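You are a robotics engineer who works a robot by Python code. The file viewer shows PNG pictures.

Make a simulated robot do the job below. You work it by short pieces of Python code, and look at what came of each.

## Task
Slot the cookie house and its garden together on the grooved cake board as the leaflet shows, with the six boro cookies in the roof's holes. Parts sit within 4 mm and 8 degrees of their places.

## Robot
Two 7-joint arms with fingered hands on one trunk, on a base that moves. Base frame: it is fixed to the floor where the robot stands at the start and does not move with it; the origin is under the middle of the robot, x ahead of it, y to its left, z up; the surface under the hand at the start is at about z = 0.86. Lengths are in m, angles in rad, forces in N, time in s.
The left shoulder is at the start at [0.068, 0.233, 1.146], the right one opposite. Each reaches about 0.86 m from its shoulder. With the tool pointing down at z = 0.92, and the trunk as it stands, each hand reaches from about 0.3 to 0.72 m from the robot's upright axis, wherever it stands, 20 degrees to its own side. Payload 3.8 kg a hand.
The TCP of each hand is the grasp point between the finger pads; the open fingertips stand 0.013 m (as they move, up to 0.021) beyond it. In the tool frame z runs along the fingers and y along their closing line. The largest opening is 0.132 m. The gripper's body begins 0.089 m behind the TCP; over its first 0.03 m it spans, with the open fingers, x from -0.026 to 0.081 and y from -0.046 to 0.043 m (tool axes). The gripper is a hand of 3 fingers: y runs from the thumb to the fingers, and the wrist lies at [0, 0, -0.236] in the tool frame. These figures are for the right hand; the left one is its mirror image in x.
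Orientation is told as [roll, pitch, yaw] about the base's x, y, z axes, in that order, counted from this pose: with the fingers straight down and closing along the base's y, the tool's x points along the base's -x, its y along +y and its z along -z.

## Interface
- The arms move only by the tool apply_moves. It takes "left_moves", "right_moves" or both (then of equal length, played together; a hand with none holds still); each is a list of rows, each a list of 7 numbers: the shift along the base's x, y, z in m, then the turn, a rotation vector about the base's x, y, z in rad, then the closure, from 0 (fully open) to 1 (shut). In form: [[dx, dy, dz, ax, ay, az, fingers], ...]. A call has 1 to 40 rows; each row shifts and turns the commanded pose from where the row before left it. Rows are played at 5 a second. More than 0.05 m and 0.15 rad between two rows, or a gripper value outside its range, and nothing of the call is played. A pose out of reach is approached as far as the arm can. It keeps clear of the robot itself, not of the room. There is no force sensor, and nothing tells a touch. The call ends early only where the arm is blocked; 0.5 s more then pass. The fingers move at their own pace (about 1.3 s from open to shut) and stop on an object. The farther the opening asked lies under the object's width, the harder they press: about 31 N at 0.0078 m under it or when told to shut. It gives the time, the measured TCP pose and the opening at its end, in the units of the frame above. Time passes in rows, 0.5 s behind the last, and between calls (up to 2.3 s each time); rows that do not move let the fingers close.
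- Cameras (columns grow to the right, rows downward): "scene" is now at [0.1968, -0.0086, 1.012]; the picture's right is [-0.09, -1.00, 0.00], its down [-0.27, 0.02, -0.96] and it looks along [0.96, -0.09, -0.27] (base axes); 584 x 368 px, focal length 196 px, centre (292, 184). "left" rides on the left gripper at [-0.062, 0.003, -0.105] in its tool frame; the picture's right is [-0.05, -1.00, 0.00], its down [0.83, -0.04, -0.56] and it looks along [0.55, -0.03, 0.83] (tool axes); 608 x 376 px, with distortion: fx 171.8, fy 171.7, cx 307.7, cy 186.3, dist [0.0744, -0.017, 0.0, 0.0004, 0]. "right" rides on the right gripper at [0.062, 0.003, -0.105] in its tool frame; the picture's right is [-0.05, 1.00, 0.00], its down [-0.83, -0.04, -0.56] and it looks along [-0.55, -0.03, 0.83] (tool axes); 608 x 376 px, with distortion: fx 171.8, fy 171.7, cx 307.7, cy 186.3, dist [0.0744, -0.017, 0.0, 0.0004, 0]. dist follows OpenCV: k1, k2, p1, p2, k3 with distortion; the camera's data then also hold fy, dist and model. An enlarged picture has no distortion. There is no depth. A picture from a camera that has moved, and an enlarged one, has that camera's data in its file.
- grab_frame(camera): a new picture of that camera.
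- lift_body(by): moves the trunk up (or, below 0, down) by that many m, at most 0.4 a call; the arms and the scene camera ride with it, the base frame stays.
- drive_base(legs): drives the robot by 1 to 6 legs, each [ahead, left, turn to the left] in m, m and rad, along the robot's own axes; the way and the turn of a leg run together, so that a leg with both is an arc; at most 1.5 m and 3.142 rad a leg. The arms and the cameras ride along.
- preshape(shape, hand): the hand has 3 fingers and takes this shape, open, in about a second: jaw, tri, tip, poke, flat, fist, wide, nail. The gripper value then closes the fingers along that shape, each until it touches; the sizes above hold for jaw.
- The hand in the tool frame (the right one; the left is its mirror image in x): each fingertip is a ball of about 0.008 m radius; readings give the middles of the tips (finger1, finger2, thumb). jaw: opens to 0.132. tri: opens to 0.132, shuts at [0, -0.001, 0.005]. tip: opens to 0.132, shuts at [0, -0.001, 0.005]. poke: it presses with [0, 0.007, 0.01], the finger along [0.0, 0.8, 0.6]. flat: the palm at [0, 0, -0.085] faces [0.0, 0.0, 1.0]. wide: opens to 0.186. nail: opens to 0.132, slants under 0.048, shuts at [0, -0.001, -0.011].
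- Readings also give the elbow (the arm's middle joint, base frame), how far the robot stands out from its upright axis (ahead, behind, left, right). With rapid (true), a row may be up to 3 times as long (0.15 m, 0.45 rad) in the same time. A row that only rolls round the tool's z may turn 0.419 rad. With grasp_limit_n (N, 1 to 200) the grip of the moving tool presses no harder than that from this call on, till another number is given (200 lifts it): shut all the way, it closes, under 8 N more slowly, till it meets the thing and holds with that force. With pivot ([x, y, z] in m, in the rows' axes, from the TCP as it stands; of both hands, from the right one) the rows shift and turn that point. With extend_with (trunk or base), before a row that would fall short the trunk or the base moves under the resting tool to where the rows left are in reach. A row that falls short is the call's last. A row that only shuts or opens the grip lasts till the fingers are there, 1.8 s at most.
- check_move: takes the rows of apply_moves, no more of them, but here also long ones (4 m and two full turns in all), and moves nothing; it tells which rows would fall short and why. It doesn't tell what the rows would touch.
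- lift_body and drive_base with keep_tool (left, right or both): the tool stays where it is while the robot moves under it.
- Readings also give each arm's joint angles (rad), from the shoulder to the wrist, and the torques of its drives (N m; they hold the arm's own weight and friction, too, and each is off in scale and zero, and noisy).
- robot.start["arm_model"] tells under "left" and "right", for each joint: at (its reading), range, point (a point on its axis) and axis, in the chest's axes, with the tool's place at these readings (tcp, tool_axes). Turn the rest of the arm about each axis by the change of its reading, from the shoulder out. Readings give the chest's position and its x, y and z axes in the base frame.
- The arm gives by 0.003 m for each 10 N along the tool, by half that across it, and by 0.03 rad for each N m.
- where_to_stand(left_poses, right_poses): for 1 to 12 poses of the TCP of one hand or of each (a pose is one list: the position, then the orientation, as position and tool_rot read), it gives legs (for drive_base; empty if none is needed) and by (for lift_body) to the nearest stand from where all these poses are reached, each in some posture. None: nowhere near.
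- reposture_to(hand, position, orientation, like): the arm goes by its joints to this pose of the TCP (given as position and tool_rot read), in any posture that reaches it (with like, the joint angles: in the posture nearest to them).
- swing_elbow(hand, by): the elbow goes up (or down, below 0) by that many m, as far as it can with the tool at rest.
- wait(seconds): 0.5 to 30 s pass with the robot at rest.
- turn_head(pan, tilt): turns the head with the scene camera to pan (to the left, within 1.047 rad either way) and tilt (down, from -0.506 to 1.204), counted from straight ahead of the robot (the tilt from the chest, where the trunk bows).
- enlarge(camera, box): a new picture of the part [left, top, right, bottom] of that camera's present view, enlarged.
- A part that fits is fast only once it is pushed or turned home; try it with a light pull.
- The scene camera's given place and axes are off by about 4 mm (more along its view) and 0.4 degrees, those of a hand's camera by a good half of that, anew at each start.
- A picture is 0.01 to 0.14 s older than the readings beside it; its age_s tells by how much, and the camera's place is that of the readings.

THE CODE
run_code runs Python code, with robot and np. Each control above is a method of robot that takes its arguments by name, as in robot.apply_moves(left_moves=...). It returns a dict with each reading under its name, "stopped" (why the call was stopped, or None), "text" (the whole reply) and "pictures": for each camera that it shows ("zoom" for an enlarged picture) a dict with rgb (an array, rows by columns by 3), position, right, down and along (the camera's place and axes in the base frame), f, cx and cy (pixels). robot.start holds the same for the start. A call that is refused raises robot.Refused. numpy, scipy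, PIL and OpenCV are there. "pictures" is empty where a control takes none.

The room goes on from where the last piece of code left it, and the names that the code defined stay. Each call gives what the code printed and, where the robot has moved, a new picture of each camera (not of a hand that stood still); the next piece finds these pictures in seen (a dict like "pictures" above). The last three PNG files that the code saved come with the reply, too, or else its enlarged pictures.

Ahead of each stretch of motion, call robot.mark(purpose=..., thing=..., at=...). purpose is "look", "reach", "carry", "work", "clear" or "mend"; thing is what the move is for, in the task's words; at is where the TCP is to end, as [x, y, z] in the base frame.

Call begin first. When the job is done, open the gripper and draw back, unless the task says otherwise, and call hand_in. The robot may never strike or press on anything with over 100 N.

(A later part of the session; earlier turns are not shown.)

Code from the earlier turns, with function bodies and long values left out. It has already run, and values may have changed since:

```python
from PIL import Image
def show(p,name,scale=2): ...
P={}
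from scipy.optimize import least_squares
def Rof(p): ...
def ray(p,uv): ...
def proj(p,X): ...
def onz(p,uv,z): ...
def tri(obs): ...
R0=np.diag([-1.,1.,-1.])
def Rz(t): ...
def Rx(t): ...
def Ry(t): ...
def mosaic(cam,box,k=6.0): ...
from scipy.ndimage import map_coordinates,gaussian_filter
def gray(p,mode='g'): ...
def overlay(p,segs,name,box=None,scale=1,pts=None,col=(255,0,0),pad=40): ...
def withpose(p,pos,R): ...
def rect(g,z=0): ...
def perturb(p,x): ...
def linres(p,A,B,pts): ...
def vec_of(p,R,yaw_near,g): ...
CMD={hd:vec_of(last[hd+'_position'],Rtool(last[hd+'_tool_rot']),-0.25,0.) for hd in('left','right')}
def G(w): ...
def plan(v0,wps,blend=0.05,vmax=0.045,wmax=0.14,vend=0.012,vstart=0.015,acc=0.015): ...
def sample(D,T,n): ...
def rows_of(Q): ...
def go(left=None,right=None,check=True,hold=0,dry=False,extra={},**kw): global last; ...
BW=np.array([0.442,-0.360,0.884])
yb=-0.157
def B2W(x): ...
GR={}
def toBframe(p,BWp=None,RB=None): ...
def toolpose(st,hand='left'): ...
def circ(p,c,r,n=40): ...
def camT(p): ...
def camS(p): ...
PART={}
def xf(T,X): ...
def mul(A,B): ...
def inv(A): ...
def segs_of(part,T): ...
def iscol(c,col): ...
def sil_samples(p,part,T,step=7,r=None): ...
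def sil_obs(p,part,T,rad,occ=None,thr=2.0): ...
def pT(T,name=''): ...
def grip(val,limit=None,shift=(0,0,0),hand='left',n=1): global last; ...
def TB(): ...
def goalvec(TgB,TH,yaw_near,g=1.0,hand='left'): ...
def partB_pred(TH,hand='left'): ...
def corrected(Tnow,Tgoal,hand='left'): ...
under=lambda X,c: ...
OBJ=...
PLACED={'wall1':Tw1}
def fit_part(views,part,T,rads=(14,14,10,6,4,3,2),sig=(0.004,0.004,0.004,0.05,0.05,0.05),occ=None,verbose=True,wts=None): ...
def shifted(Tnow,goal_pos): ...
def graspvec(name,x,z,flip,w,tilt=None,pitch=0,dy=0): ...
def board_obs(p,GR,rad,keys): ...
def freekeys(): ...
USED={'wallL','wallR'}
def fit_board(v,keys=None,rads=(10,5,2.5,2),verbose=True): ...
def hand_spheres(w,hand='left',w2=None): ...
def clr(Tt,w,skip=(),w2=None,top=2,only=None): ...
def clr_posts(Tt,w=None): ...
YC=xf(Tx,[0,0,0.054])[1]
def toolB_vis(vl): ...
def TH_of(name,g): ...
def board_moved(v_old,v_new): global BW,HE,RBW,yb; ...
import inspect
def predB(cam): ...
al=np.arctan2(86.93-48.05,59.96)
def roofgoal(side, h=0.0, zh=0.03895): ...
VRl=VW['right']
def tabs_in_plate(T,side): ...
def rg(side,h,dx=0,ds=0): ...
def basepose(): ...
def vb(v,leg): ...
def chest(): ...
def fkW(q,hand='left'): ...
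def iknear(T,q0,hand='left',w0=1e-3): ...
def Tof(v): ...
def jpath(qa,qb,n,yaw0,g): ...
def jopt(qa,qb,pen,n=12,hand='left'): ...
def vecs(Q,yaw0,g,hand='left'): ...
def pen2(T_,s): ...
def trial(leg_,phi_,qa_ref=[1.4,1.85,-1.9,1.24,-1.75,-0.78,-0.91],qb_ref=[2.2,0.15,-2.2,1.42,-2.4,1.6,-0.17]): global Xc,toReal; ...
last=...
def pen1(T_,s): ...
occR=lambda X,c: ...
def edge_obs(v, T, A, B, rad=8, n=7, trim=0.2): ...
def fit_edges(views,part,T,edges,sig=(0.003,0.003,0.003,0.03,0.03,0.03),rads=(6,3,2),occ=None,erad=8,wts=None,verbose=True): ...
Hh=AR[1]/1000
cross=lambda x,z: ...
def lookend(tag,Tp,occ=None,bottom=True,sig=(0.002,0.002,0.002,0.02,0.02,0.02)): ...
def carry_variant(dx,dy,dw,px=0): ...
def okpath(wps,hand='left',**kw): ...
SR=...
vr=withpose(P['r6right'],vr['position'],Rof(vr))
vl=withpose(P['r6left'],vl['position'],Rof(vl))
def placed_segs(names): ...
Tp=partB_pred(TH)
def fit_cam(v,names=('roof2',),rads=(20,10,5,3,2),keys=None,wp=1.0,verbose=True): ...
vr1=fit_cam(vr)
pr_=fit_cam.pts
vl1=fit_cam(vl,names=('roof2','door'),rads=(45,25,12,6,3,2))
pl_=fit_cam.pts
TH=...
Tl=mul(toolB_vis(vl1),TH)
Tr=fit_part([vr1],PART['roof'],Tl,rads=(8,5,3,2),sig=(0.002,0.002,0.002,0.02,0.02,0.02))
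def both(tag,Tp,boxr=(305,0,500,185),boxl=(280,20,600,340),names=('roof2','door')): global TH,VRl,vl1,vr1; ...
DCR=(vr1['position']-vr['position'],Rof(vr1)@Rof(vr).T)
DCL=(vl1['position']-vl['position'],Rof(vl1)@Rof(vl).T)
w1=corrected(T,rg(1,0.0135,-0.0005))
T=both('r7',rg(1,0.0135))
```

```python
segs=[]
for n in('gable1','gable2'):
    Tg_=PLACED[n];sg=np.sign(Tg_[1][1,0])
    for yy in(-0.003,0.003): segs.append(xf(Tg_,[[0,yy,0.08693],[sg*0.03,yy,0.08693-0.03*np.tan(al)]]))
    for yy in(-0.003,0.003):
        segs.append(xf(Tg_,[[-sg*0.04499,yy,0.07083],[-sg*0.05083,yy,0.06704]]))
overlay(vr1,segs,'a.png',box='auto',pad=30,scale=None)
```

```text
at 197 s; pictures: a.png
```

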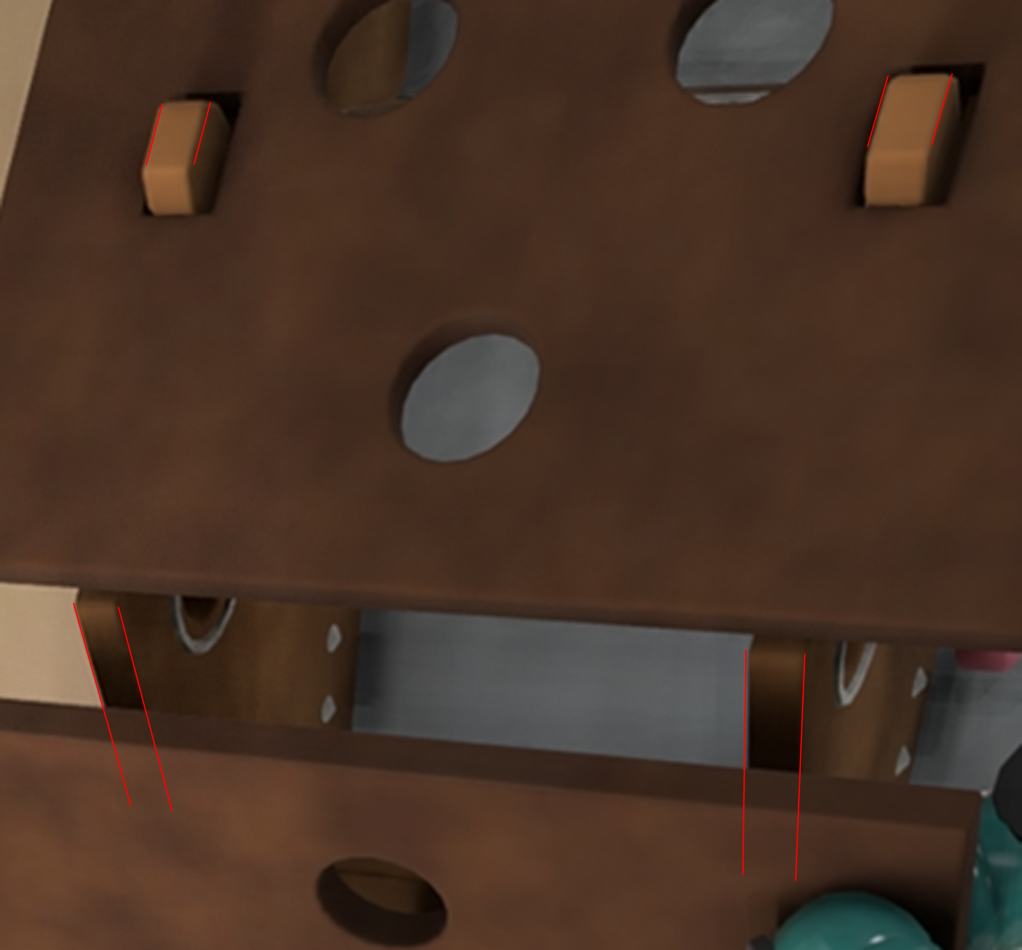

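```python
w1=corrected(T,rg(1,0.0122,-0.0003));w2=corrected(T,rg(1,0.008,-0.0003));print(w1-CMD['left'])
go(left=[w1,w2],blend=0.0007,vstart=0.0015,vmax=0.0025,vend=0.0015,acc=0.001)
T=both('r8',rg(1,0.008))
```

```text
[ 0.0002 -0.0013 -0.0011 -0.0024 -0.0075 -0.0037  0.    ]
3 rows; t 197.8 stopped None
left meas [ 0.4173 -0.3264  0.9674 -0.054  -1.6009 -1.0212  0.0011] err mm/mrad [-1.5  2.1 -1.9  3.1  3.  -5.4] q [2.154, 0.293, -2.204, 1.618, -2.717, 1.717, -0.07]
cam fit: board 358 0.12 parts 306 0.25 inl 574
cam fit: board 81 0.32 parts 364 0.15 inl 382
n [181] edges [(np.float64(-0.0), np.float32(1.8)), (np.float64(0.0), np.float32(56.4))] sd [0.16 0.04 0.16 0.68 1.34 0.47]
in tool pos mm [54.96 -4.77 66.36] rpy mrad [ 2400.1 -1436.6 -2379.7]
left vs goal pos mm [1.   8.87 0.54] rpy mrad [10.3 -7.8  4.8]
part fit n [208, 179] med [np.float64(0.18), np.float64(0.32)] sd [0.14 0.09 0.1  1.24 2.27 1.23]
both vs goal pos mm [0.54 8.77 0.43] rpy mrad [ 8.8 -5.8  4.3]
gable2 tab foot [-40.18 -11.29  38.9 ] tab top [-40.17  -0.29  38.8 ]
gable1 tab foot [ 39.36 -11.56  38.27] tab top [39.43 -0.56 38.15]
at 198 s; pictures: scene, left, a.png, b.png
```

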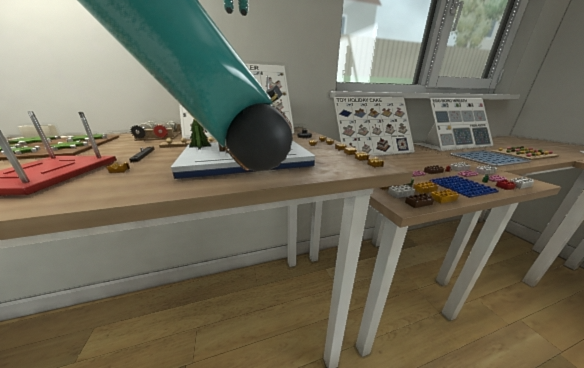

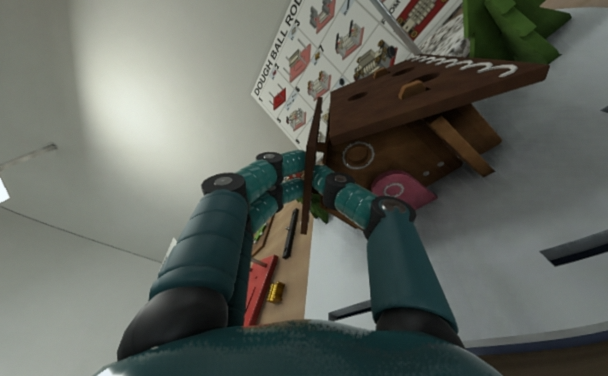

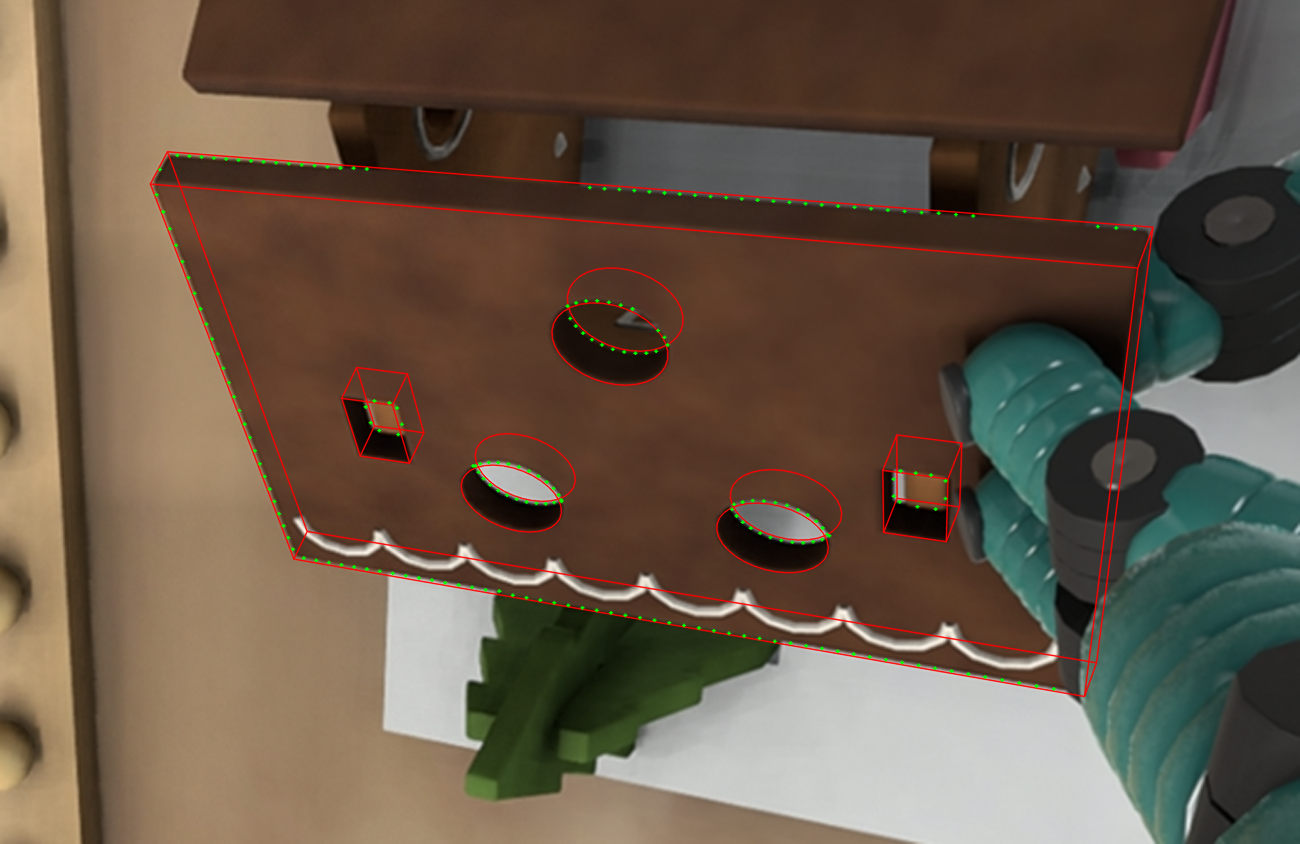

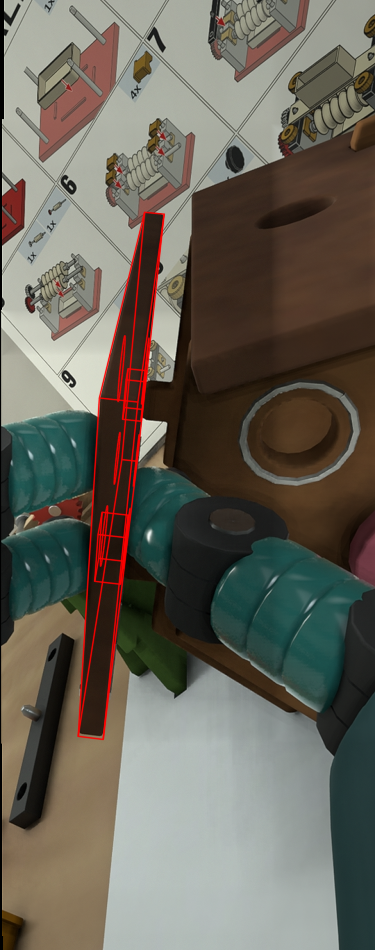

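```python
w1=shifted(T,T[0]+T[1]@np.array([-0.0006,-0.0015,-0.0002]));w2=shifted(T,T[0]+T[1]@np.array([-0.0006,-0.0075,-0.0003]))
go(left=[w1,w2],blend=0.0007,vstart=0.0015,vmax=0.0028,vend=0.0012,acc=0.001)
T=both('r9',rg(1,0.001))
```

```text
4 rows; t 198.8 stopped None
left meas [ 0.4149 -0.3291  0.9621 -0.054  -1.6009 -1.0212  0.0011] err mm/mrad [-2.8  3.1 -0.7  3.1  3.  -5.4] q [2.142, 0.278, -2.204, 1.602, -2.717, 1.721, -0.068]
cam fit: board 348 0.13 parts 304 0.37 inl 531
cam fit: board 144 0.46 parts 328 0.15 inl 405
n [177] edges [(np.float64(-0.0), np.float32(2.4)), (np.float64(-0.0), np.float32(57.3))] sd [0.17 0.05 0.15 0.75 1.33 0.54]
in tool pos mm [55.2  -4.62 66.16] rpy mrad [ 2390.6 -1441.2 -2369.8]
left vs goal pos mm [-1.05  2.63  0.18] rpy mrad [10.8 -5.1  4.2]
part fit n [190, 171] med [np.float64(0.18), np.float64(0.54)] sd [0.14 0.11 0.11 1.45 2.36 1.33]
both vs goal pos mm [-1.58  2.44  0.46] rpy mrad [ 8.3 -0.3  3.5]
gable2 tab foot [-38.25  -5.03  38.59] tab top [-38.24   5.97  38.49]
gable1 tab foot [41.3  -5.22 38.4 ] tab top [41.36  5.78 38.29]
at 199 s; pictures: scene, left, a.png, b.png
```

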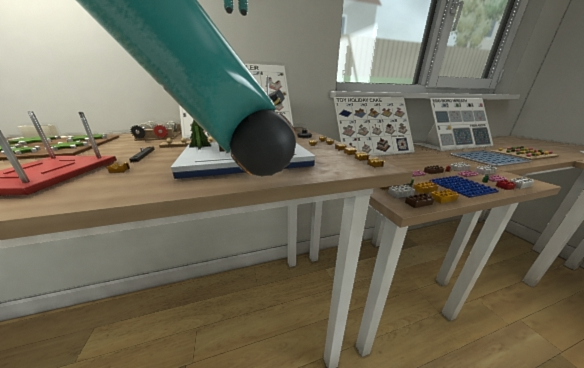

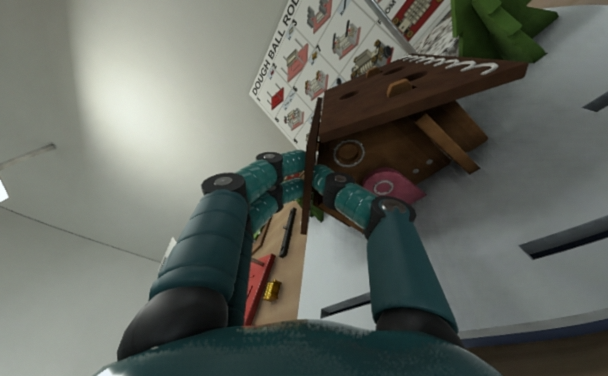

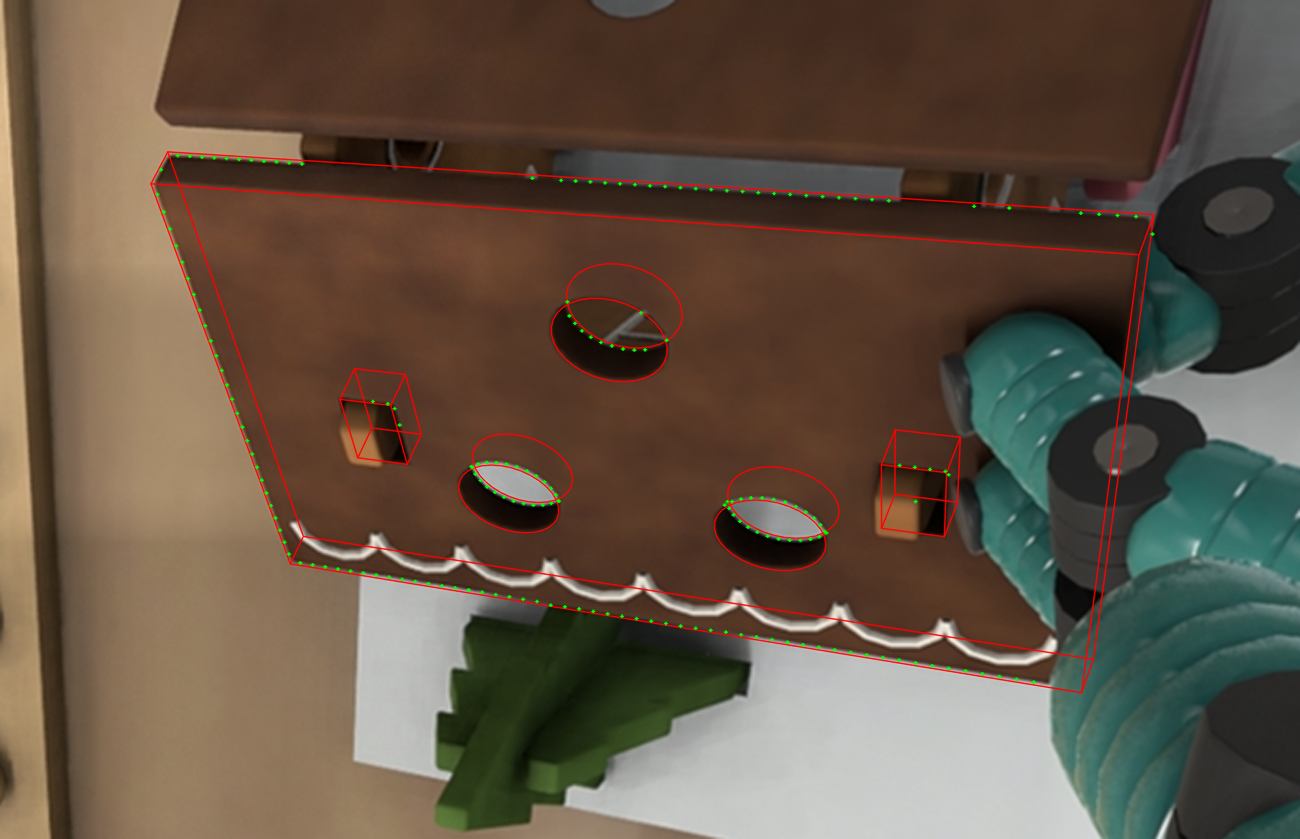

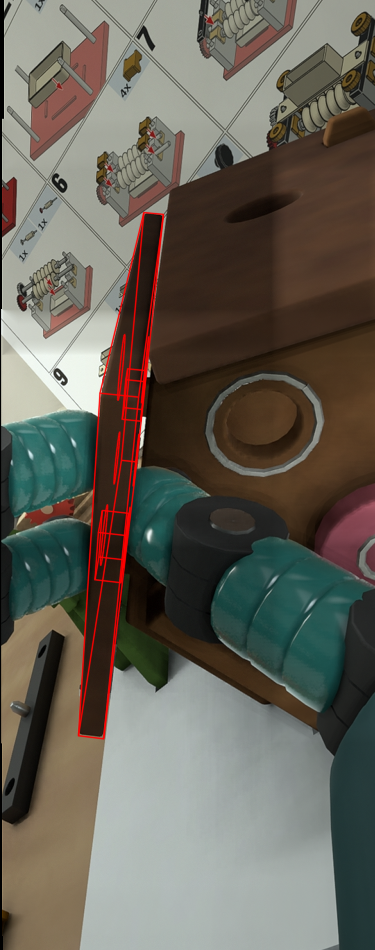

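```python
w2=shifted(T,T[0]+T[1]@np.array([0.0002,-0.0017,-0.0001]))
go(left=[w2],vstart=0.0015,vmax=0.002,vend=0.0012,acc=0.001)
robot.mark(purpose='clear',thing='roof plate (left side)',at=[0.375,-0.32,0.965])
grip(G(0.016),n=1)
P['r10right']=mosaic('right',[305,0,500,185]);vr=predB('right');vr=withpose(P['r10right'],vr['position']+DCR[0],DCR[1]@Rof(vr));vr1=fit_cam(vr,names=(),rads=(12,6,3,2))
T=fit_part([vr1],PART['roof'],rg(1,0,-0.001),rads=(8,5,3,2),sig=(0.002,0.001,0.002,0.01,0.01,0.01));pT(mul(inv(roofgoal(1)),T),'left roof vs goal');pts=fit_part.OB[0][2]
T2=fit_part([vr1],PART['roof'],PLACED['roof2'],rads=(8,5,3,2),sig=(0.002,0.001,0.002,0.01,0.01,0.01));pT(mul(inv(roofgoal(-1)),T2),'right roof vs goal')
overlay(vr1,segs_of(PART['roof'],T)+segs_of(PART['roof'],T2),'a.png',box='auto',pad=70,scale=None)
```

```text
2 rows; t 199.5 stopped None
left meas [ 0.4169 -0.33    0.9602 -0.0563 -1.5999 -1.0186  0.0011] err mm/mrad [-0.9  3.  -1.1  0.8  4.  -2.9] q [2.138, 0.272, -2.204, 1.592, -2.719, 1.717, -0.068]
t 200.7 stopped None
left meas [ 0.4168 -0.3302  0.96   -0.0547 -1.6    -1.0176  0.0147] err mm/mrad [-1.   2.8 -1.3  2.4  3.9 -1.9] q [2.138, 0.272, -2.206, 1.592, -2.719, 1.717, -0.068]
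[[-0.0122, 0.0165, 0.0053], [0.0117, 0.0166, 0.0045], [-0.0001, -0.0169, 0.0044]]
cam fit: board 353 0.11 parts 0 None inl 357
part fit n [197] med [np.float64(0.11)] sd [0.31 0.35 0.52 2.25 3.47 3.11]
left roof vs goal pos mm [-0.65 -0.34 -0.52] rpy mrad [-1.3  8.8  6.2]
part fit n [299] med [np.float64(0.08)] sd [0.1  0.19 0.13 2.3  1.41 2.47]
right roof vs goal pos mm [ 0.18 -0.31 -0.94] rpy mrad [-3.6 -8.1  7.4]
at 201 s; pictures: scene, left, a.png
```

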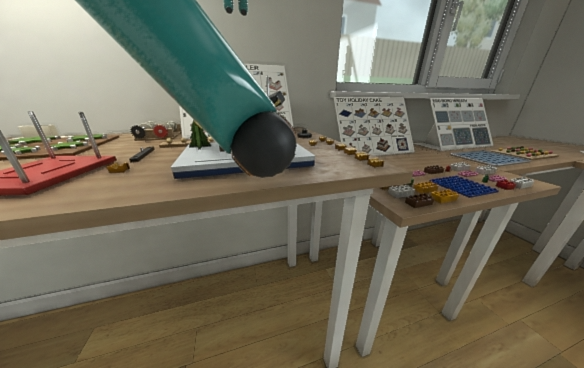

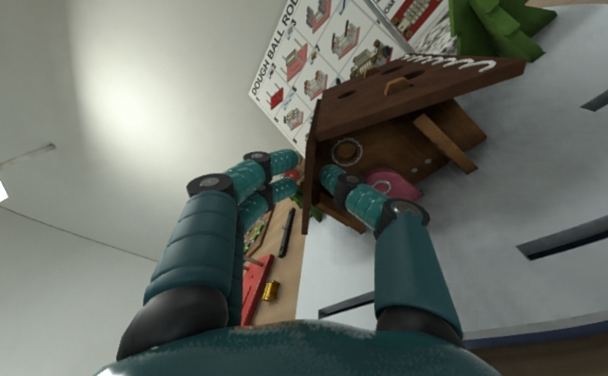

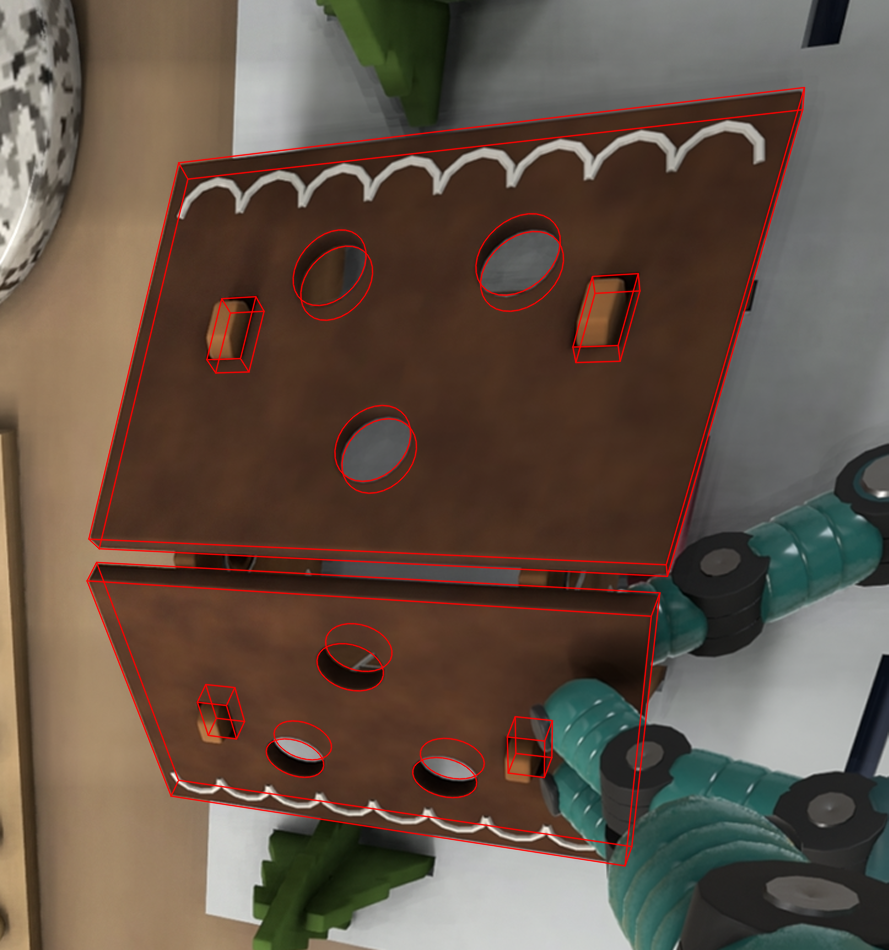

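```python
PLACED['roof1']=T;OBJ['roof1']=('roof',mul(TB(),T));PLACED['roof2']=T2;OBJ['roof2']=('roof',mul(TB(),T2))
P['balls_r']=mosaic('right',[255,60,350,200]);vb_r=withpose(P['balls_r'],vr1['position'],Rof(vr1))
show(vb_r,'a.png',1.2);print(vb_r['rgb'].shape)
v=P['b1scene'];Image.fromarray(v['rgb']).save('b.png')
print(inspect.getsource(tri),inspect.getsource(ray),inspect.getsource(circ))
```

```text
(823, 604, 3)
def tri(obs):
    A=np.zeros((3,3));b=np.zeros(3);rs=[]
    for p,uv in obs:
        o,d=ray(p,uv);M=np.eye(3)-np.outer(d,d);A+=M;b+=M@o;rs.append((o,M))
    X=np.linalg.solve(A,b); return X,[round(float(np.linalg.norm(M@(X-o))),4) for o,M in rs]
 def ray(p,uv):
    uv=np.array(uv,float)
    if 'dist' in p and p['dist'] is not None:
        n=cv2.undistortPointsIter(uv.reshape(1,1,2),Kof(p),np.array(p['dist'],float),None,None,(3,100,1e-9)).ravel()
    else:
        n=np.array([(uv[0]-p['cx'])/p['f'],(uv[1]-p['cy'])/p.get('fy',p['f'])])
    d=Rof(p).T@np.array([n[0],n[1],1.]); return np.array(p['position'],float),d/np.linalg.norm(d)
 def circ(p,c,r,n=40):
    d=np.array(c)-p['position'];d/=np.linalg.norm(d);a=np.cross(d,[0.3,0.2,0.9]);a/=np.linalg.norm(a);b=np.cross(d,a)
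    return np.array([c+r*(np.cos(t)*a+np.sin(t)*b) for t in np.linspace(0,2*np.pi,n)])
at 201 s; pictures: a.png, b.png
```

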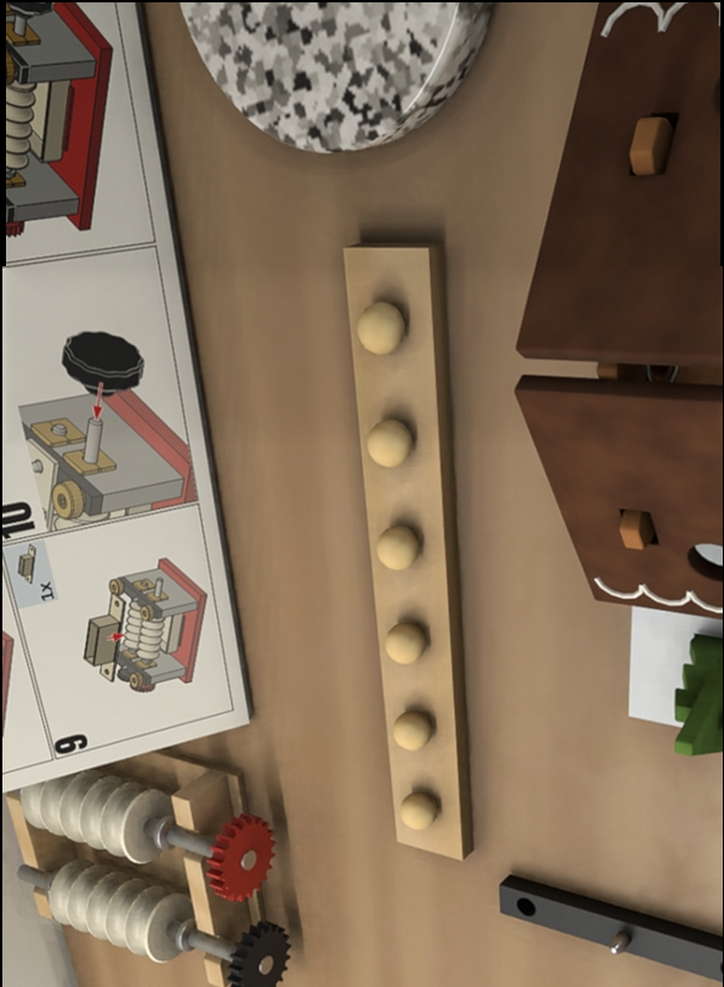

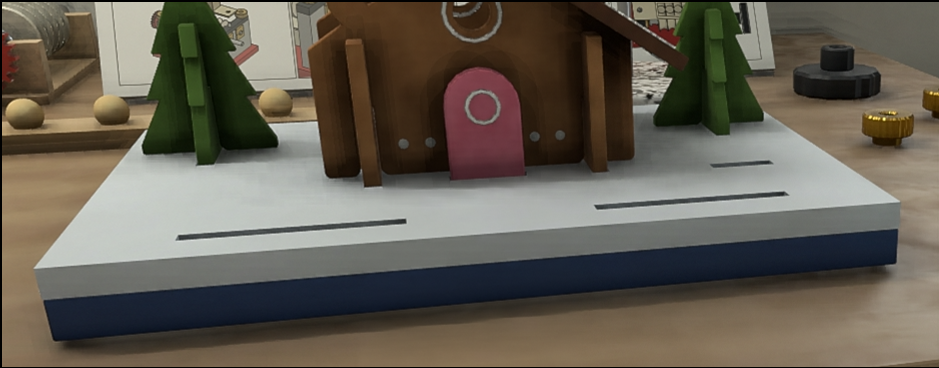

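```python
def sph_outline(p,c,r,n=48):
    o=np.array(p['position']);d=np.array(c)-o;L=np.linalg.norm(d);d/=L;a=np.cross(d,[0.3,0.2,0.9]);a/=np.linalg.norm(a);b=np.cross(d,a)
    cc=np.array(c)-d*r*r/L;rr=r*np.sqrt(1-(r/L)**2);t=np.linspace(0,2*np.pi,n,endpoint=False)
    return cc+rr*(np.cos(t)[:,None]*a+np.sin(t)[:,None]*b)
def sph_obs(p,c,r,rad,keep=None,thr=1.5):
    Gc=gray(p,'c');X=sph_outline(p,c,r);U=proj(p,X);c0=proj(p,[c])[0];ss=np.arange(-rad-2,rad+2.01,0.25);out=[]
    for x,u in zip(X,U):
        if keep is not None and not keep(x,c): continue
        nr=(u-c0)/np.linalg.norm(u-c0);d=np.array([nr[1],-nr[0]]);pts=u[None,None]+ss[:,None,None]*nr+np.array([-1,0,1])[None,:,None]*d
        v=np.stack([map_coordinates(Gc[...,k],[pts[...,1],pts[...,0]],order=1,mode='nearest').mean(1) for k in range(3)],1)
        g=gaussian_filter(np.linalg.norm(np.gradient(v,0.25,axis=0),axis=1)/1.7,1.5);i=int(np.argmax(g[8:-8]))+8
        if g[i]<thr or i in(8,len(ss)-9) or iscol(v[max(0,i-8):i+9],'teal').any() or iscol(v[max(0,i-8):i+9],'green').any(): continue
        w=np.clip(g[i-4:i+5]-0.6*g[i],0,None);out.append(u+nr*(w*ss[i-4:i+5]).sum()/w.sum())
    return np.array(out).reshape(-1,2)
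def raydirs(p,U): 
    D=np.c_[(U[:,0]-p['cx'])/p['f'],(U[:,1]-p['cy'])/p['f'],np.ones(len(U))]@Rof(p);return D/np.linalg.norm(D,axis=1)[:,None]
def fit_sph(views,c,r,rads=(8,4,3),fitr=False,sig=(0.005,0.005,0.005),keep=None,verbose=True):
    c0=np.array(c,float);c=c0.copy()
    for rad in rads:
        OB=[sph_obs(p,c,r,rad,keep) for p in views];DD=[raydirs(p,U) for p,U in zip(views,OB)]
        def f(x):
            cc=c+x[:3];rr=r+(x[3] if fitr else 0);res=[]
            for p,D in zip(views,DD):
                w=cc-p['position'];res.append((np.linalg.norm(np.cross(D,w),axis=1)-rr)*p['f']/np.linalg.norm(w))
            return np.concatenate(res+[(cc-c0)/np.array(sig),[x[3]/0.005]])
        r_=least_squares(f,np.zeros(4),loss='soft_l1',f_scale=0.5,x_scale=1e-3);r_=least_squares(f,r_.x,loss='cauchy',f_scale=0.5,x_scale=1e-3)
        c=c+r_.x[:3];r=r+(r_.x[3] if fitr else 0)
    if verbose: print('sphere',(c*1000).round(2),'r',round(r*1000,2),'n',[len(o) for o in OB],'med',np.median(np.abs(r_.fun)).round(2))
    fit_sph.OB=OB;return c,r
q=toBframe(camS(P['b1scene']),BW,RBW);vs_far=fit_board(withpose(P['b1scene'],q['position'],Rof(q)))
q=toBframe(camS(P['w1scene']),BW,RBW);vs_near=fit_board(withpose(P['w1scene'],q['position'],Rof(q)),keys=list(GR),rads=(20,10,5,2.5,2))
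uv=np.array([[381,327],[389,443],[398,547],[406,643],[413,730],[419,811]])/1.2
for i,u in((5,(24,113)),(4,(111,110)),(2,(275,101))): print(tri([(vb_r,uv[i]),(vs_far,u)]))
show(vs_near,'b.png',1)
```

```text
board fit: med 0.077 inl 329 / 334
board fit: med 0.063 inl 900 / 905
(array([ 0.2029,  0.2135, -0.0089]), [0.0, 0.0])
(array([ 0.2033,  0.1736, -0.0094]), [0.0001, 0.0001])
(array([ 0.2036,  0.0935, -0.0087]), [0.0003, 0.0003])
at 201 s; pictures: b.png
```

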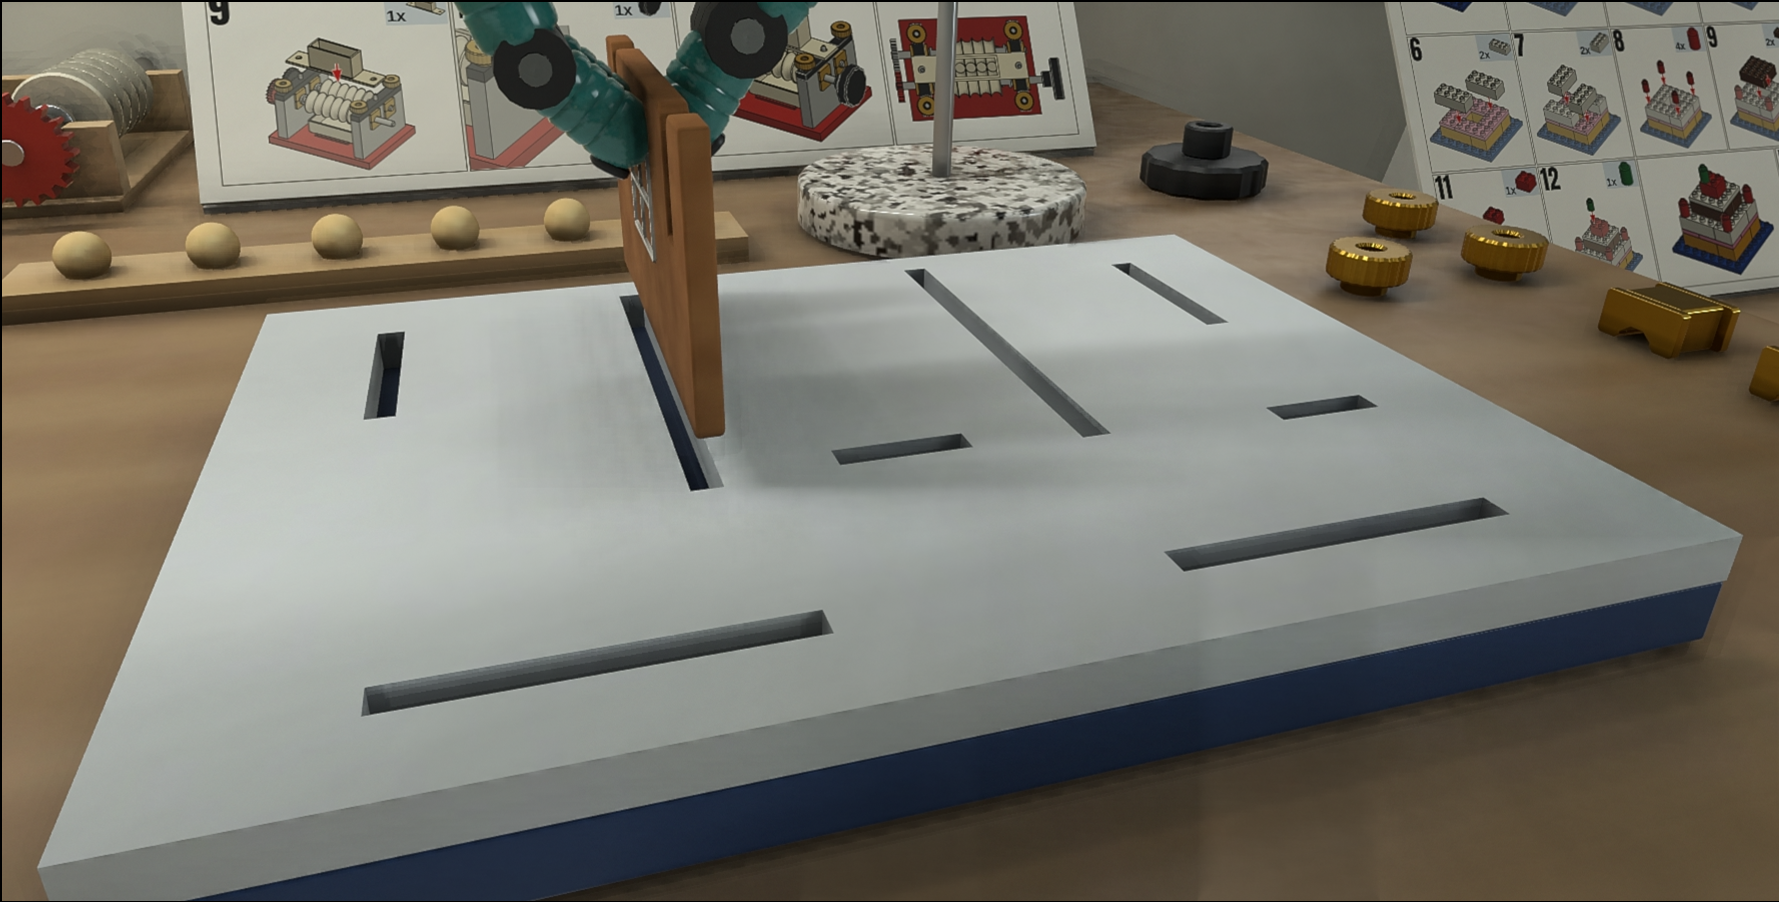

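```python
BALL={}
for i in(5,4,2):
    c,r_=fit_sph([vb_r,vs_far],[0.2033,0.2135-0.04*(5-i),-0.009],0.0098,fitr=True);BALL[i]=c
for i in range(6):
    c,r_=fit_sph([vb_r],[0.2033,0.2135-0.04*(5-i),-0.009],0.0098,fitr=True,sig=(0.005,0.005,0.00005))
q=toBframe(camS(P['t24scene']),BW,RBW);vs_n2=fit_board(withpose(P['t24scene'],q['position'],Rof(q)))
for i in(5,4,2): c,r_=fit_sph([vb_r,vs_far,vs_n2],[0.2033,0.2135-0.04*(5-i),-0.009],0.0098,fitr=True)
cs=[[0.2033,0.2135-0.04*(5-i),-0.009] for i in range(6)]
overlay(vb_r,[circ(vb_r,np.array(c),0.0098) for c in cs],'a.png',box='auto',scale=None)
strip=lambda z:np.array([[0.1853,-0.0125,z],[0.2213,-0.0125,z],[0.2213,0.2395,z],[0.1853,0.2395,z],[0.1853,-0.0125,z]])
overlay(vs_n2,[circ(vs_n2,np.array(c),0.0098) for c in cs]+[strip(-0.016),strip(-0.024)],'b.png',box='auto',scale=None)
print([onz(vb_r,np.array(u)/1.2,-0.016).round(4) for u in((345,248),(430,246),(463,858),(397,843))])
print('rod base',[onz(vb_r,np.array(u)/1.2,-0.009).round(4) for u in((330,152),(200,60),(455,50))])
print('leaflet edge',[onz(vb_r,np.array(u)/1.2,-0.024).round(4) for u in((147,5),(252,722))])
```

```text
sphere [203.58 213.75  -9.82] r 8.39 n [32, 44] med 0.19
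sphere [203.78 173.75  -9.84] r 8.35 n [35, 48] med 0.19
sphere [208.25  94.6  -11.89] r 9.2 n [35, 35] med 0.51
sphere [204.15  13.73  -9.  ] r 8.26 n [44] med 0.16
sphere [204.17  53.63  -9.  ] r 8.17 n [47] med 0.18
sphere [202.63  92.18  -9.  ] r 9.45 n [42] med 0.45
sphere [202.41 132.1   -9.  ] r 9.45 n [40] med 0.34
sphere [202.16 171.86  -9.  ] r 9.47 n [42] med 0.44
sphere [201.98 211.77  -9.  ] r 9.5 n [42] med 0.34
board fit: med 0.052 inl 592 / 594
sphere [203.62 213.79  -9.88] r 8.38 n [32, 44, 47] med 0.15
sphere [203.79 173.81  -9.91] r 8.37 n [35, 48, 47] med 0.16
sphere [204.68  93.91 -10.03] r 8.33 n [44, 41, 47] med 0.24
[array([ 0.222 , -0.0105, -0.016 ]), array([ 0.1861, -0.0115, -0.016 ]), array([ 0.1854,  0.2374, -0.016 ]), array([ 0.2218,  0.24  , -0.016 ])]
rod base [array([ 0.2196, -0.0406, -0.009 ]), array([ 0.2717, -0.0692, -0.009 ]), array([ 0.1688, -0.0662, -0.009 ])]
leaflet edge [array([ 0.3064, -0.0868, -0.024 ]), array([ 0.3093,  0.1997, -0.024 ])]
at 201 s; pictures: a.png, b.png
```

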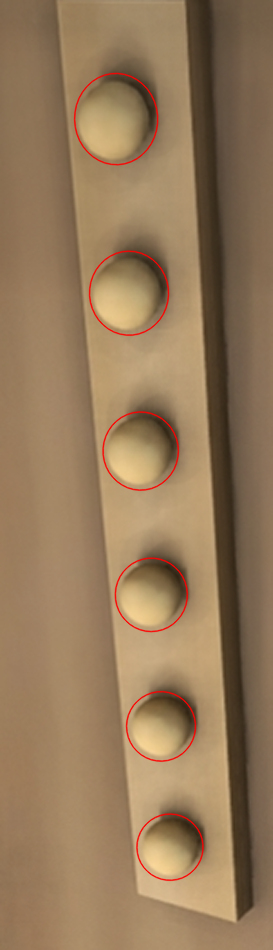

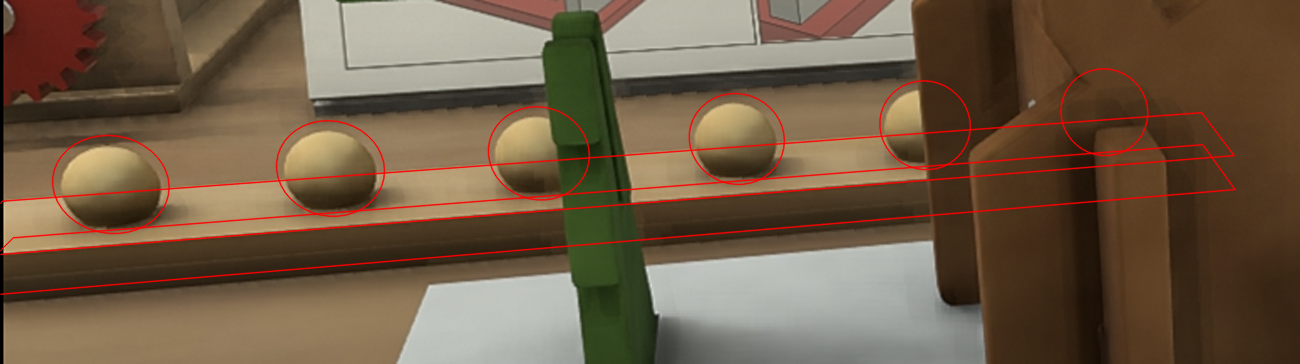

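```python
RB_=0.0084
for i in range(6):
    c,r_=fit_sph([vb_r],[0.2046-0.0002*i,0.2138-0.04*(5-i),-0.0099],RB_,rads=(3,2.5),sig=(0.001,0.001,0.00005));BALL[i]=c
BT=np.array([0,YC+0.0029,0.0102])   # where the ball's middle is to lie in the tool frame
HOLES={'top':(0,0.0648),'near':(-0.020,0.0268),'far':(0.020,0.0268)}
def holeframe(side,hn):
    T_=PLACED['roof1' if side>0 else 'roof2'];x,z=HOLES[hn];n=T_[1][:,1]*side
    return xf(T_,[[x,side*0.003,z]])[0],n,-T_[1][:,2]
def ballpick(i,w=0.022,yaw=np.pi/2,lean=0.0):
    R=RBW@Ry(-lean)@Rz(yaw)@R0;return vec_of(B2W(BALL[i])-R@BT,R,yb+yaw,G(w))
def ballplace(side,hn,nh=0.0062,tilt=None,dyaw=None,ds=0.0,bt=None):
    c,n,d=holeframe(side,hn);tilt=al if tilt is None else tilt;dyaw=(0 if hn=='top' else side*0.48) if dyaw is None else dyaw
    R=RBW@Rx(-side*tilt)@Rz(np.pi/2+dyaw)@R0;return vec_of(B2W(c+n*nh+d*ds)-R@(BT if bt is None else bt),R,yb+np.pi/2+dyaw,1.0)
for side in(1,-1):
    for hn in HOLES:
        v=ballplace(side,hn);print(side,hn,v.round(3),clr(Tof(v),0.010,top=3),clr(Tof(v),0.018,top=2))
```

```text
sphere [204.79  13.92  -9.9 ] r 8.4 n [44] med 0.22
sphere [204.66  53.9   -9.9 ] r 8.4 n [41] med 0.4
sphere [204.44  93.81  -9.9 ] r 8.4 n [41] med 0.26
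sphere [204.06 133.79  -9.9 ] r 8.4 n [33] med 0.15
sphere [203.76 173.79  -9.9 ] r 8.4 n [33] med 0.18
sphere [203.65 213.87  -9.9 ] r 8.4 n [34] med 0.18
1 top [ 0.479 -0.334  0.976 -0.568  0.092  1.411  1.   ] [(0.4, 'roof1', 45), (12.4, 'roof2', 45), (15.7, 'gable2', 5)] [(0.3, 'roof1', 45), (12.4, 'roof2', 45)]
1 near [ 0.464 -0.298  0.955 -0.568  0.092  1.891  1.   ] [(0.3, 'roof1', 45), (5.3, 'gable2', 24), (8.6, 'treeB2', 57)] [(0.2, 'roof1', 45), (3.0, 'gable2', 24)]
1 far [ 0.503 -0.304  0.955 -0.568  0.092  1.891  1.   ] [(0.3, 'roof1', 45), (7.7, 'gable1', 68), (12.6, 'wall1', 22)] [(0.2, 'roof1', 45), (7.3, 'gable1', 68)]
-1 top [ 0.468 -0.399  0.976  0.568 -0.092  1.411  1.   ] [(0.2, 'roof2', 45), (12.2, 'roof1', 21), (15.7, 'gable2', 27)] [(0.0, 'roof2', 45), (12.1, 'roof1', 21)]
-1 near [ 0.443 -0.428  0.955  0.568 -0.092  0.931  1.   ] [(0.1, 'roof2', 45), (6.1, 'gable2', 1), (8.4, 'treeB1', 57)] [(0.0, 'roof2', 45), (3.7, 'gable2', 1)]
-1 far [ 0.483 -0.434  0.955  0.568 -0.092  0.931  1.   ] [(0.2, 'roof2', 45), (7.9, 'gable1', 67), (12.8, 'wall2', 44)] [(0.0, 'roof2', 45), (7.5, 'gable1', 67)]
at 201 s; pictures: none, as the robot has not moved
```

```python
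cur=CMD['left'].copy();wd=cur.copy();wd[:3]-=RBW@np.array([0.035,0,0])
def pre_of(vw,leg):  # the pose to take now, so as to be at vw after driving leg
    return vb(vw,leg)
def garden(name,key,zg,flip=0,x=0,yawB=np.pi/2):
    g_=graspvec(name,x,zg,flip,0.02);THg=TH_of(name,g_);c=rect(GR[key])[:4].mean(0)
    return g_,goalvec((np.array([c[0],c[1],-0.01]),Rz(yawB)),THg,yb+yawB+np.pi*flip)
print(list(GR))
for leg in[(0.25,0.0,0),(0.255,-0.05,0),(0.26,-0.10,0),(0.265,-0.15,0)]:
    H=pre_of(np.array([0.60,-0.24,1.05,0,0,yb+np.pi/2,G(0.022)]),leg)
    wm=wd+(H-wd)*0.3;wm[0]=wd[0]-0.01;wm[2]=1.03;wm[1]=wd[1]+0.03
    pre=[wd,wm,H];res=[]
    def lifted(v,z): u=v.copy();u[2]=z;return u
    for nm,seq_ in [('L',[ballpick(5),ballplace(1,'far'),ballpick(4),ballplace(1,'near')]),('R',[ballpick(0),ballplace(-1,'far'),ballpick(1),ballplace(-1,'near')]),('R2',[ballpick(2),ballplace(-1,'top')]),
                    ('man',list(garden('man','man',46))),('f1',list(garden('fence1','fenceL',28))),('f2',list(garden('fence2','fenceR',28)))]:
        W=[]
        for v in seq_: W+=[vb(lifted(v,1.03),leg),vb(v,leg),vb(lifted(v,1.03),leg)]
        D,T_=plan(CMD['left'],pre+W[:-1],blend=0.003,vstart=0.045,vend=0.045);Q=sample(D,T_,39)
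        Q=np.vstack([CMD['left'],wd,wd+(wm-wd)*0.5,wm]+[wm+(H-wm)*t for t in(0.25,0.5,0.75,1)]+sum([[(a_+b_)/2,b_] for a_,b_ in zip([H]+W[:-2],W[:-1])],[]))
        t=robot.check_move(left_moves=rows_of(Q))['text'];res.append((nm,'ok' if 'every row' in t else t[26:135]))
    print(leg,H.round(2));[print('    ',r_) for r_ in res]
```

```text
['wallL', 'wallR', 'treeL', 'treeR', 'door', 'man', 'fenceL', 'fenceR', 'board']
(0.25, 0.0, 0) [ 0.36 -0.18  1.05  0.    0.    1.41  0.83]
     ('L', 'ok')
     ('R', ': row 9, 10, 11, 12, 13, 14, 15, 16, 17, 18, 19, 20, 21, 26, 27, 28, 29 (row 9: the arm would meet the other ')
     ('R2', ': row 14, 15, 16, 17 (row 14: the arm would meet the other arm; short by 0.058 m and 0.14 rad; another postur')
     ('man', 'ok')
     ('f1', 'ok')
     ('f2', 'ok')
(0.255, -0.05, 0) [ 0.37 -0.13  1.05  0.    0.    1.41  0.83]
     ('L', 'ok')
     ('R', ': row 14, 15, 16, 17, 18, 19, 20, 21, 26, 27, 28, 29 (row 14: the arm would meet the other arm; short by 0.06')
     ('R2', ': row 15 (row 15: the arm would meet the other arm; short by 0.105 m and 0.279 rad; another posture of the ar')
     ('man', 'ok')
     ('f1', 'ok')
     ('f2', 'ok')
(0.26, -0.1, 0) [ 0.37 -0.08  1.05  0.    0.    1.41  0.83]
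     ('L', 'ok')
     ('R', ': row 14, 15, 16, 17, 18, 19, 20 (row 14: the arm would meet the other arm; short by 0.018 m and 0.07 rad; an')
     ('R2', 'ok')
     ('man', 'ok')
     ('f1', 'ok')
     ('f2', 'ok')
(0.265, -0.15, 0) [ 0.38 -0.03  1.05  0.    0.    1.41  0.83]
     ('L', 'ok')
     ('R', 'ok')
     ('R2', 'ok')
     ('man', 'ok')
     ('f1', 'ok')
     ('f2', 'ok')
at 201 s; pictures: scene
```

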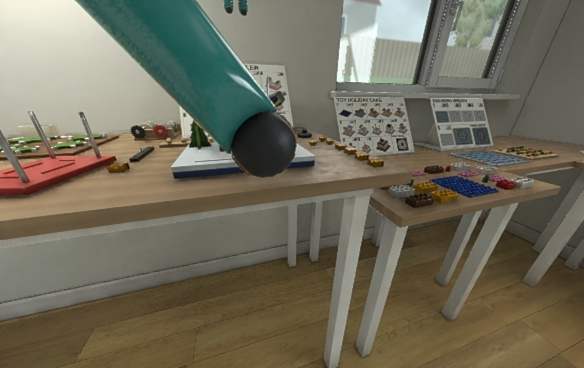

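```python
leg=(0.262,-0.12,0)
H=vb(np.array([0.585,-0.235,1.05,0,0,yb+np.pi/2,G(0.022)]),leg)
wm=wd+(H-wd)*0.3;wm[0]=wd[0]-0.012;wm[2]=1.035;wm[1]=wd[1]+0.035
wpsL=[wd,wm,H]
gR=vb(np.array([0.36,-0.76,1.03,0.2568,-0.0407,1.4138,0.0]),leg)
rm=CMD['right']+(gR-CMD['right'])*0.5;rm[0]+=0.03;rm[1]-=0.07;rm[2]+=0.03
wpsR=[rm,gR];print(H.round(3),gR.round(3))
kw=dict(blend=0.02,vstart=0.004,acc=0.01,vmax=0.042,vend=0.015)
DL,TL=plan(CMD['left'],wpsL,**kw);print([clr(Tof(d),0.016,top=1)[0] for d in DL[::14] if clr(Tof(d),0.016,top=1)]);print(min(clr_posts(Tof(d)) for d in DL[::10]))
DR,TR=plan(CMD['right'],wpsR,**kw);n=int(np.ceil(max(TL[-1],TR[-1])));QL=sample(DL,TL,n);QR=sample(DR,TR,n);SL=hand_spheres(0.016)
print([round(float((np.linalg.norm(xf(Tof(a_),SL[:,:3])[:,None]-xf(Tof(b_),SR[:,:3])[None],axis=2)-SL[:,3][:,None]-SR[:,3][None]).min()),3) for a_,b_ in zip(QL,QR)])
go(left=wpsL,right=wpsR,dry=True,**kw)
```

```text
[ 0.362 -0.053  1.05   0.     0.     1.411  0.833] [ 0.137 -0.578  1.03   0.257 -0.041  1.414  0.   ]
[(-1.7, 'gable2', 67), (3.1, 'roof1', 46), (9.4, 'roof1', 46), (12.9, 'roof1', 67), (17.6, 'roof1', 67), (19.2, 'roof1', 67), (21.6, 'roof1', 67), (24.5, 'roof1', 67), (27.8, 'roof1', 68), (31.1, 'roof1', 68), (34.6, 'roof1', 68), (38.4, 'roof1', 68), (42.2, 'roof1', 68), (46.2, 'roof1', 68), (54.0, 'roof1', 68), (66.1, 'roof1', 68), (76.6, 'roof1', 68), (82.2, 'roof1', 68), (85.7, 'roof1', 68), (89.2, 'roof1', 68), (92.7, 'roof1', 68), (96.2, 'roof1', 68), (99.7, 'roof1', 68), (103.2, 'roof1', 68), (106.7, 'roof1', 68), (110.2, 'roof1', 68), (113.7, 'roof1', 68), (117.2, 'roof1', 68), (120.7, 'roof1', 68), (124.2, 'roof1', 68), (127.6, 'roof1', 68), (131.1, 'roof1', 68), (134.6, 'roof1', 68), (138.0, 'roof1', 68)]
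96.9
[0.103, 0.104, 0.106, 0.103, 0.086, 0.066, 0.055, 0.061, 0.084, 0.108, 0.134, 0.166, 0.201, 0.235, 0.259, 0.278, 0.3, 0.325, 0.352, 0.381, 0.409, 0.433, 0.455, 0.474, 0.49, 0.502]
25 rows; every row is in reach
left fingertips at the last pose, as now bent (base frame): [[0.347, -0.036, 1.043], [0.343, -0.06, 1.043], [0.377, -0.053, 1.044]]
right fingertips at the last pose, as now bent (base frame): [[0.063, -0.578, 1.02], [0.067, -0.555, 1.026], [0.212, -0.591, 1.024]]
at 201 s; pictures: scene
```

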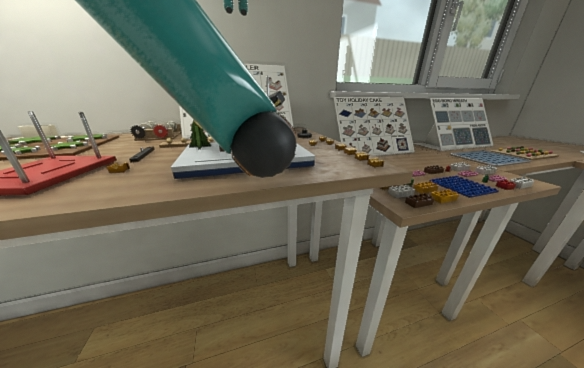

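```python
r=go(left=wpsL,right=wpsR,**kw)
def drive(leg):
    global last
    B0=basepose();T0={h:toolpose(last,h) for h in CMD}
    r=robot.drive_base(legs=[list(map(float,leg))]);last=r;Dm=mul(basepose(),inv(B0))
    for h in CMD:
        T_=mul(Dm,Tof(CMD[h]));v=vec_of(T_[0],T_[1],CMD[h][5]+leg[2],CMD[h][6]);v[:3]+=toolpose(last,h)[0]-xf(Dm,[T0[h][0]])[0];CMD[h]=v
    print(r['stopped'],r['robot x, y, heading'],r['left_position'],r['right_position'],r['stands out']);return r
if r and not r['stopped'] and 'short' not in r['text']:
    robot.mark(purpose='reach',thing='boro cookie 1',at=ballpick(5)[:3].tolist())
    r=drive(leg)
```

```text
25 rows; t 206.3 stopped None
left meas [ 0.3608 -0.0512  1.0488 -0.0051 -0.0002  1.407   0.0198] err mm/mrad [-0.8  1.8 -1.2 -5.1 -0.2 -3.8] q [2.119, 1.333, -1.497, 1.607, -1.225, 1.634, 0.822]
right meas [ 0.1372 -0.5786  1.0269  0.2581 -0.045   1.4057  0.132 ] err mm/mrad [ 0.6 -0.6 -3.1  1.3 -4.3 -8.1] q [1.485, 1.587, -0.805, 1.894, 2.012, -1.609, -2.48]
None [0.0119, -0.3646, -0.265] [0.5844, -0.2366, 1.0477] [0.3576, -0.762, 1.026] [0.581, 0.28, 0.528, 0.593]
at 209 s; pictures: scene, right, left
```

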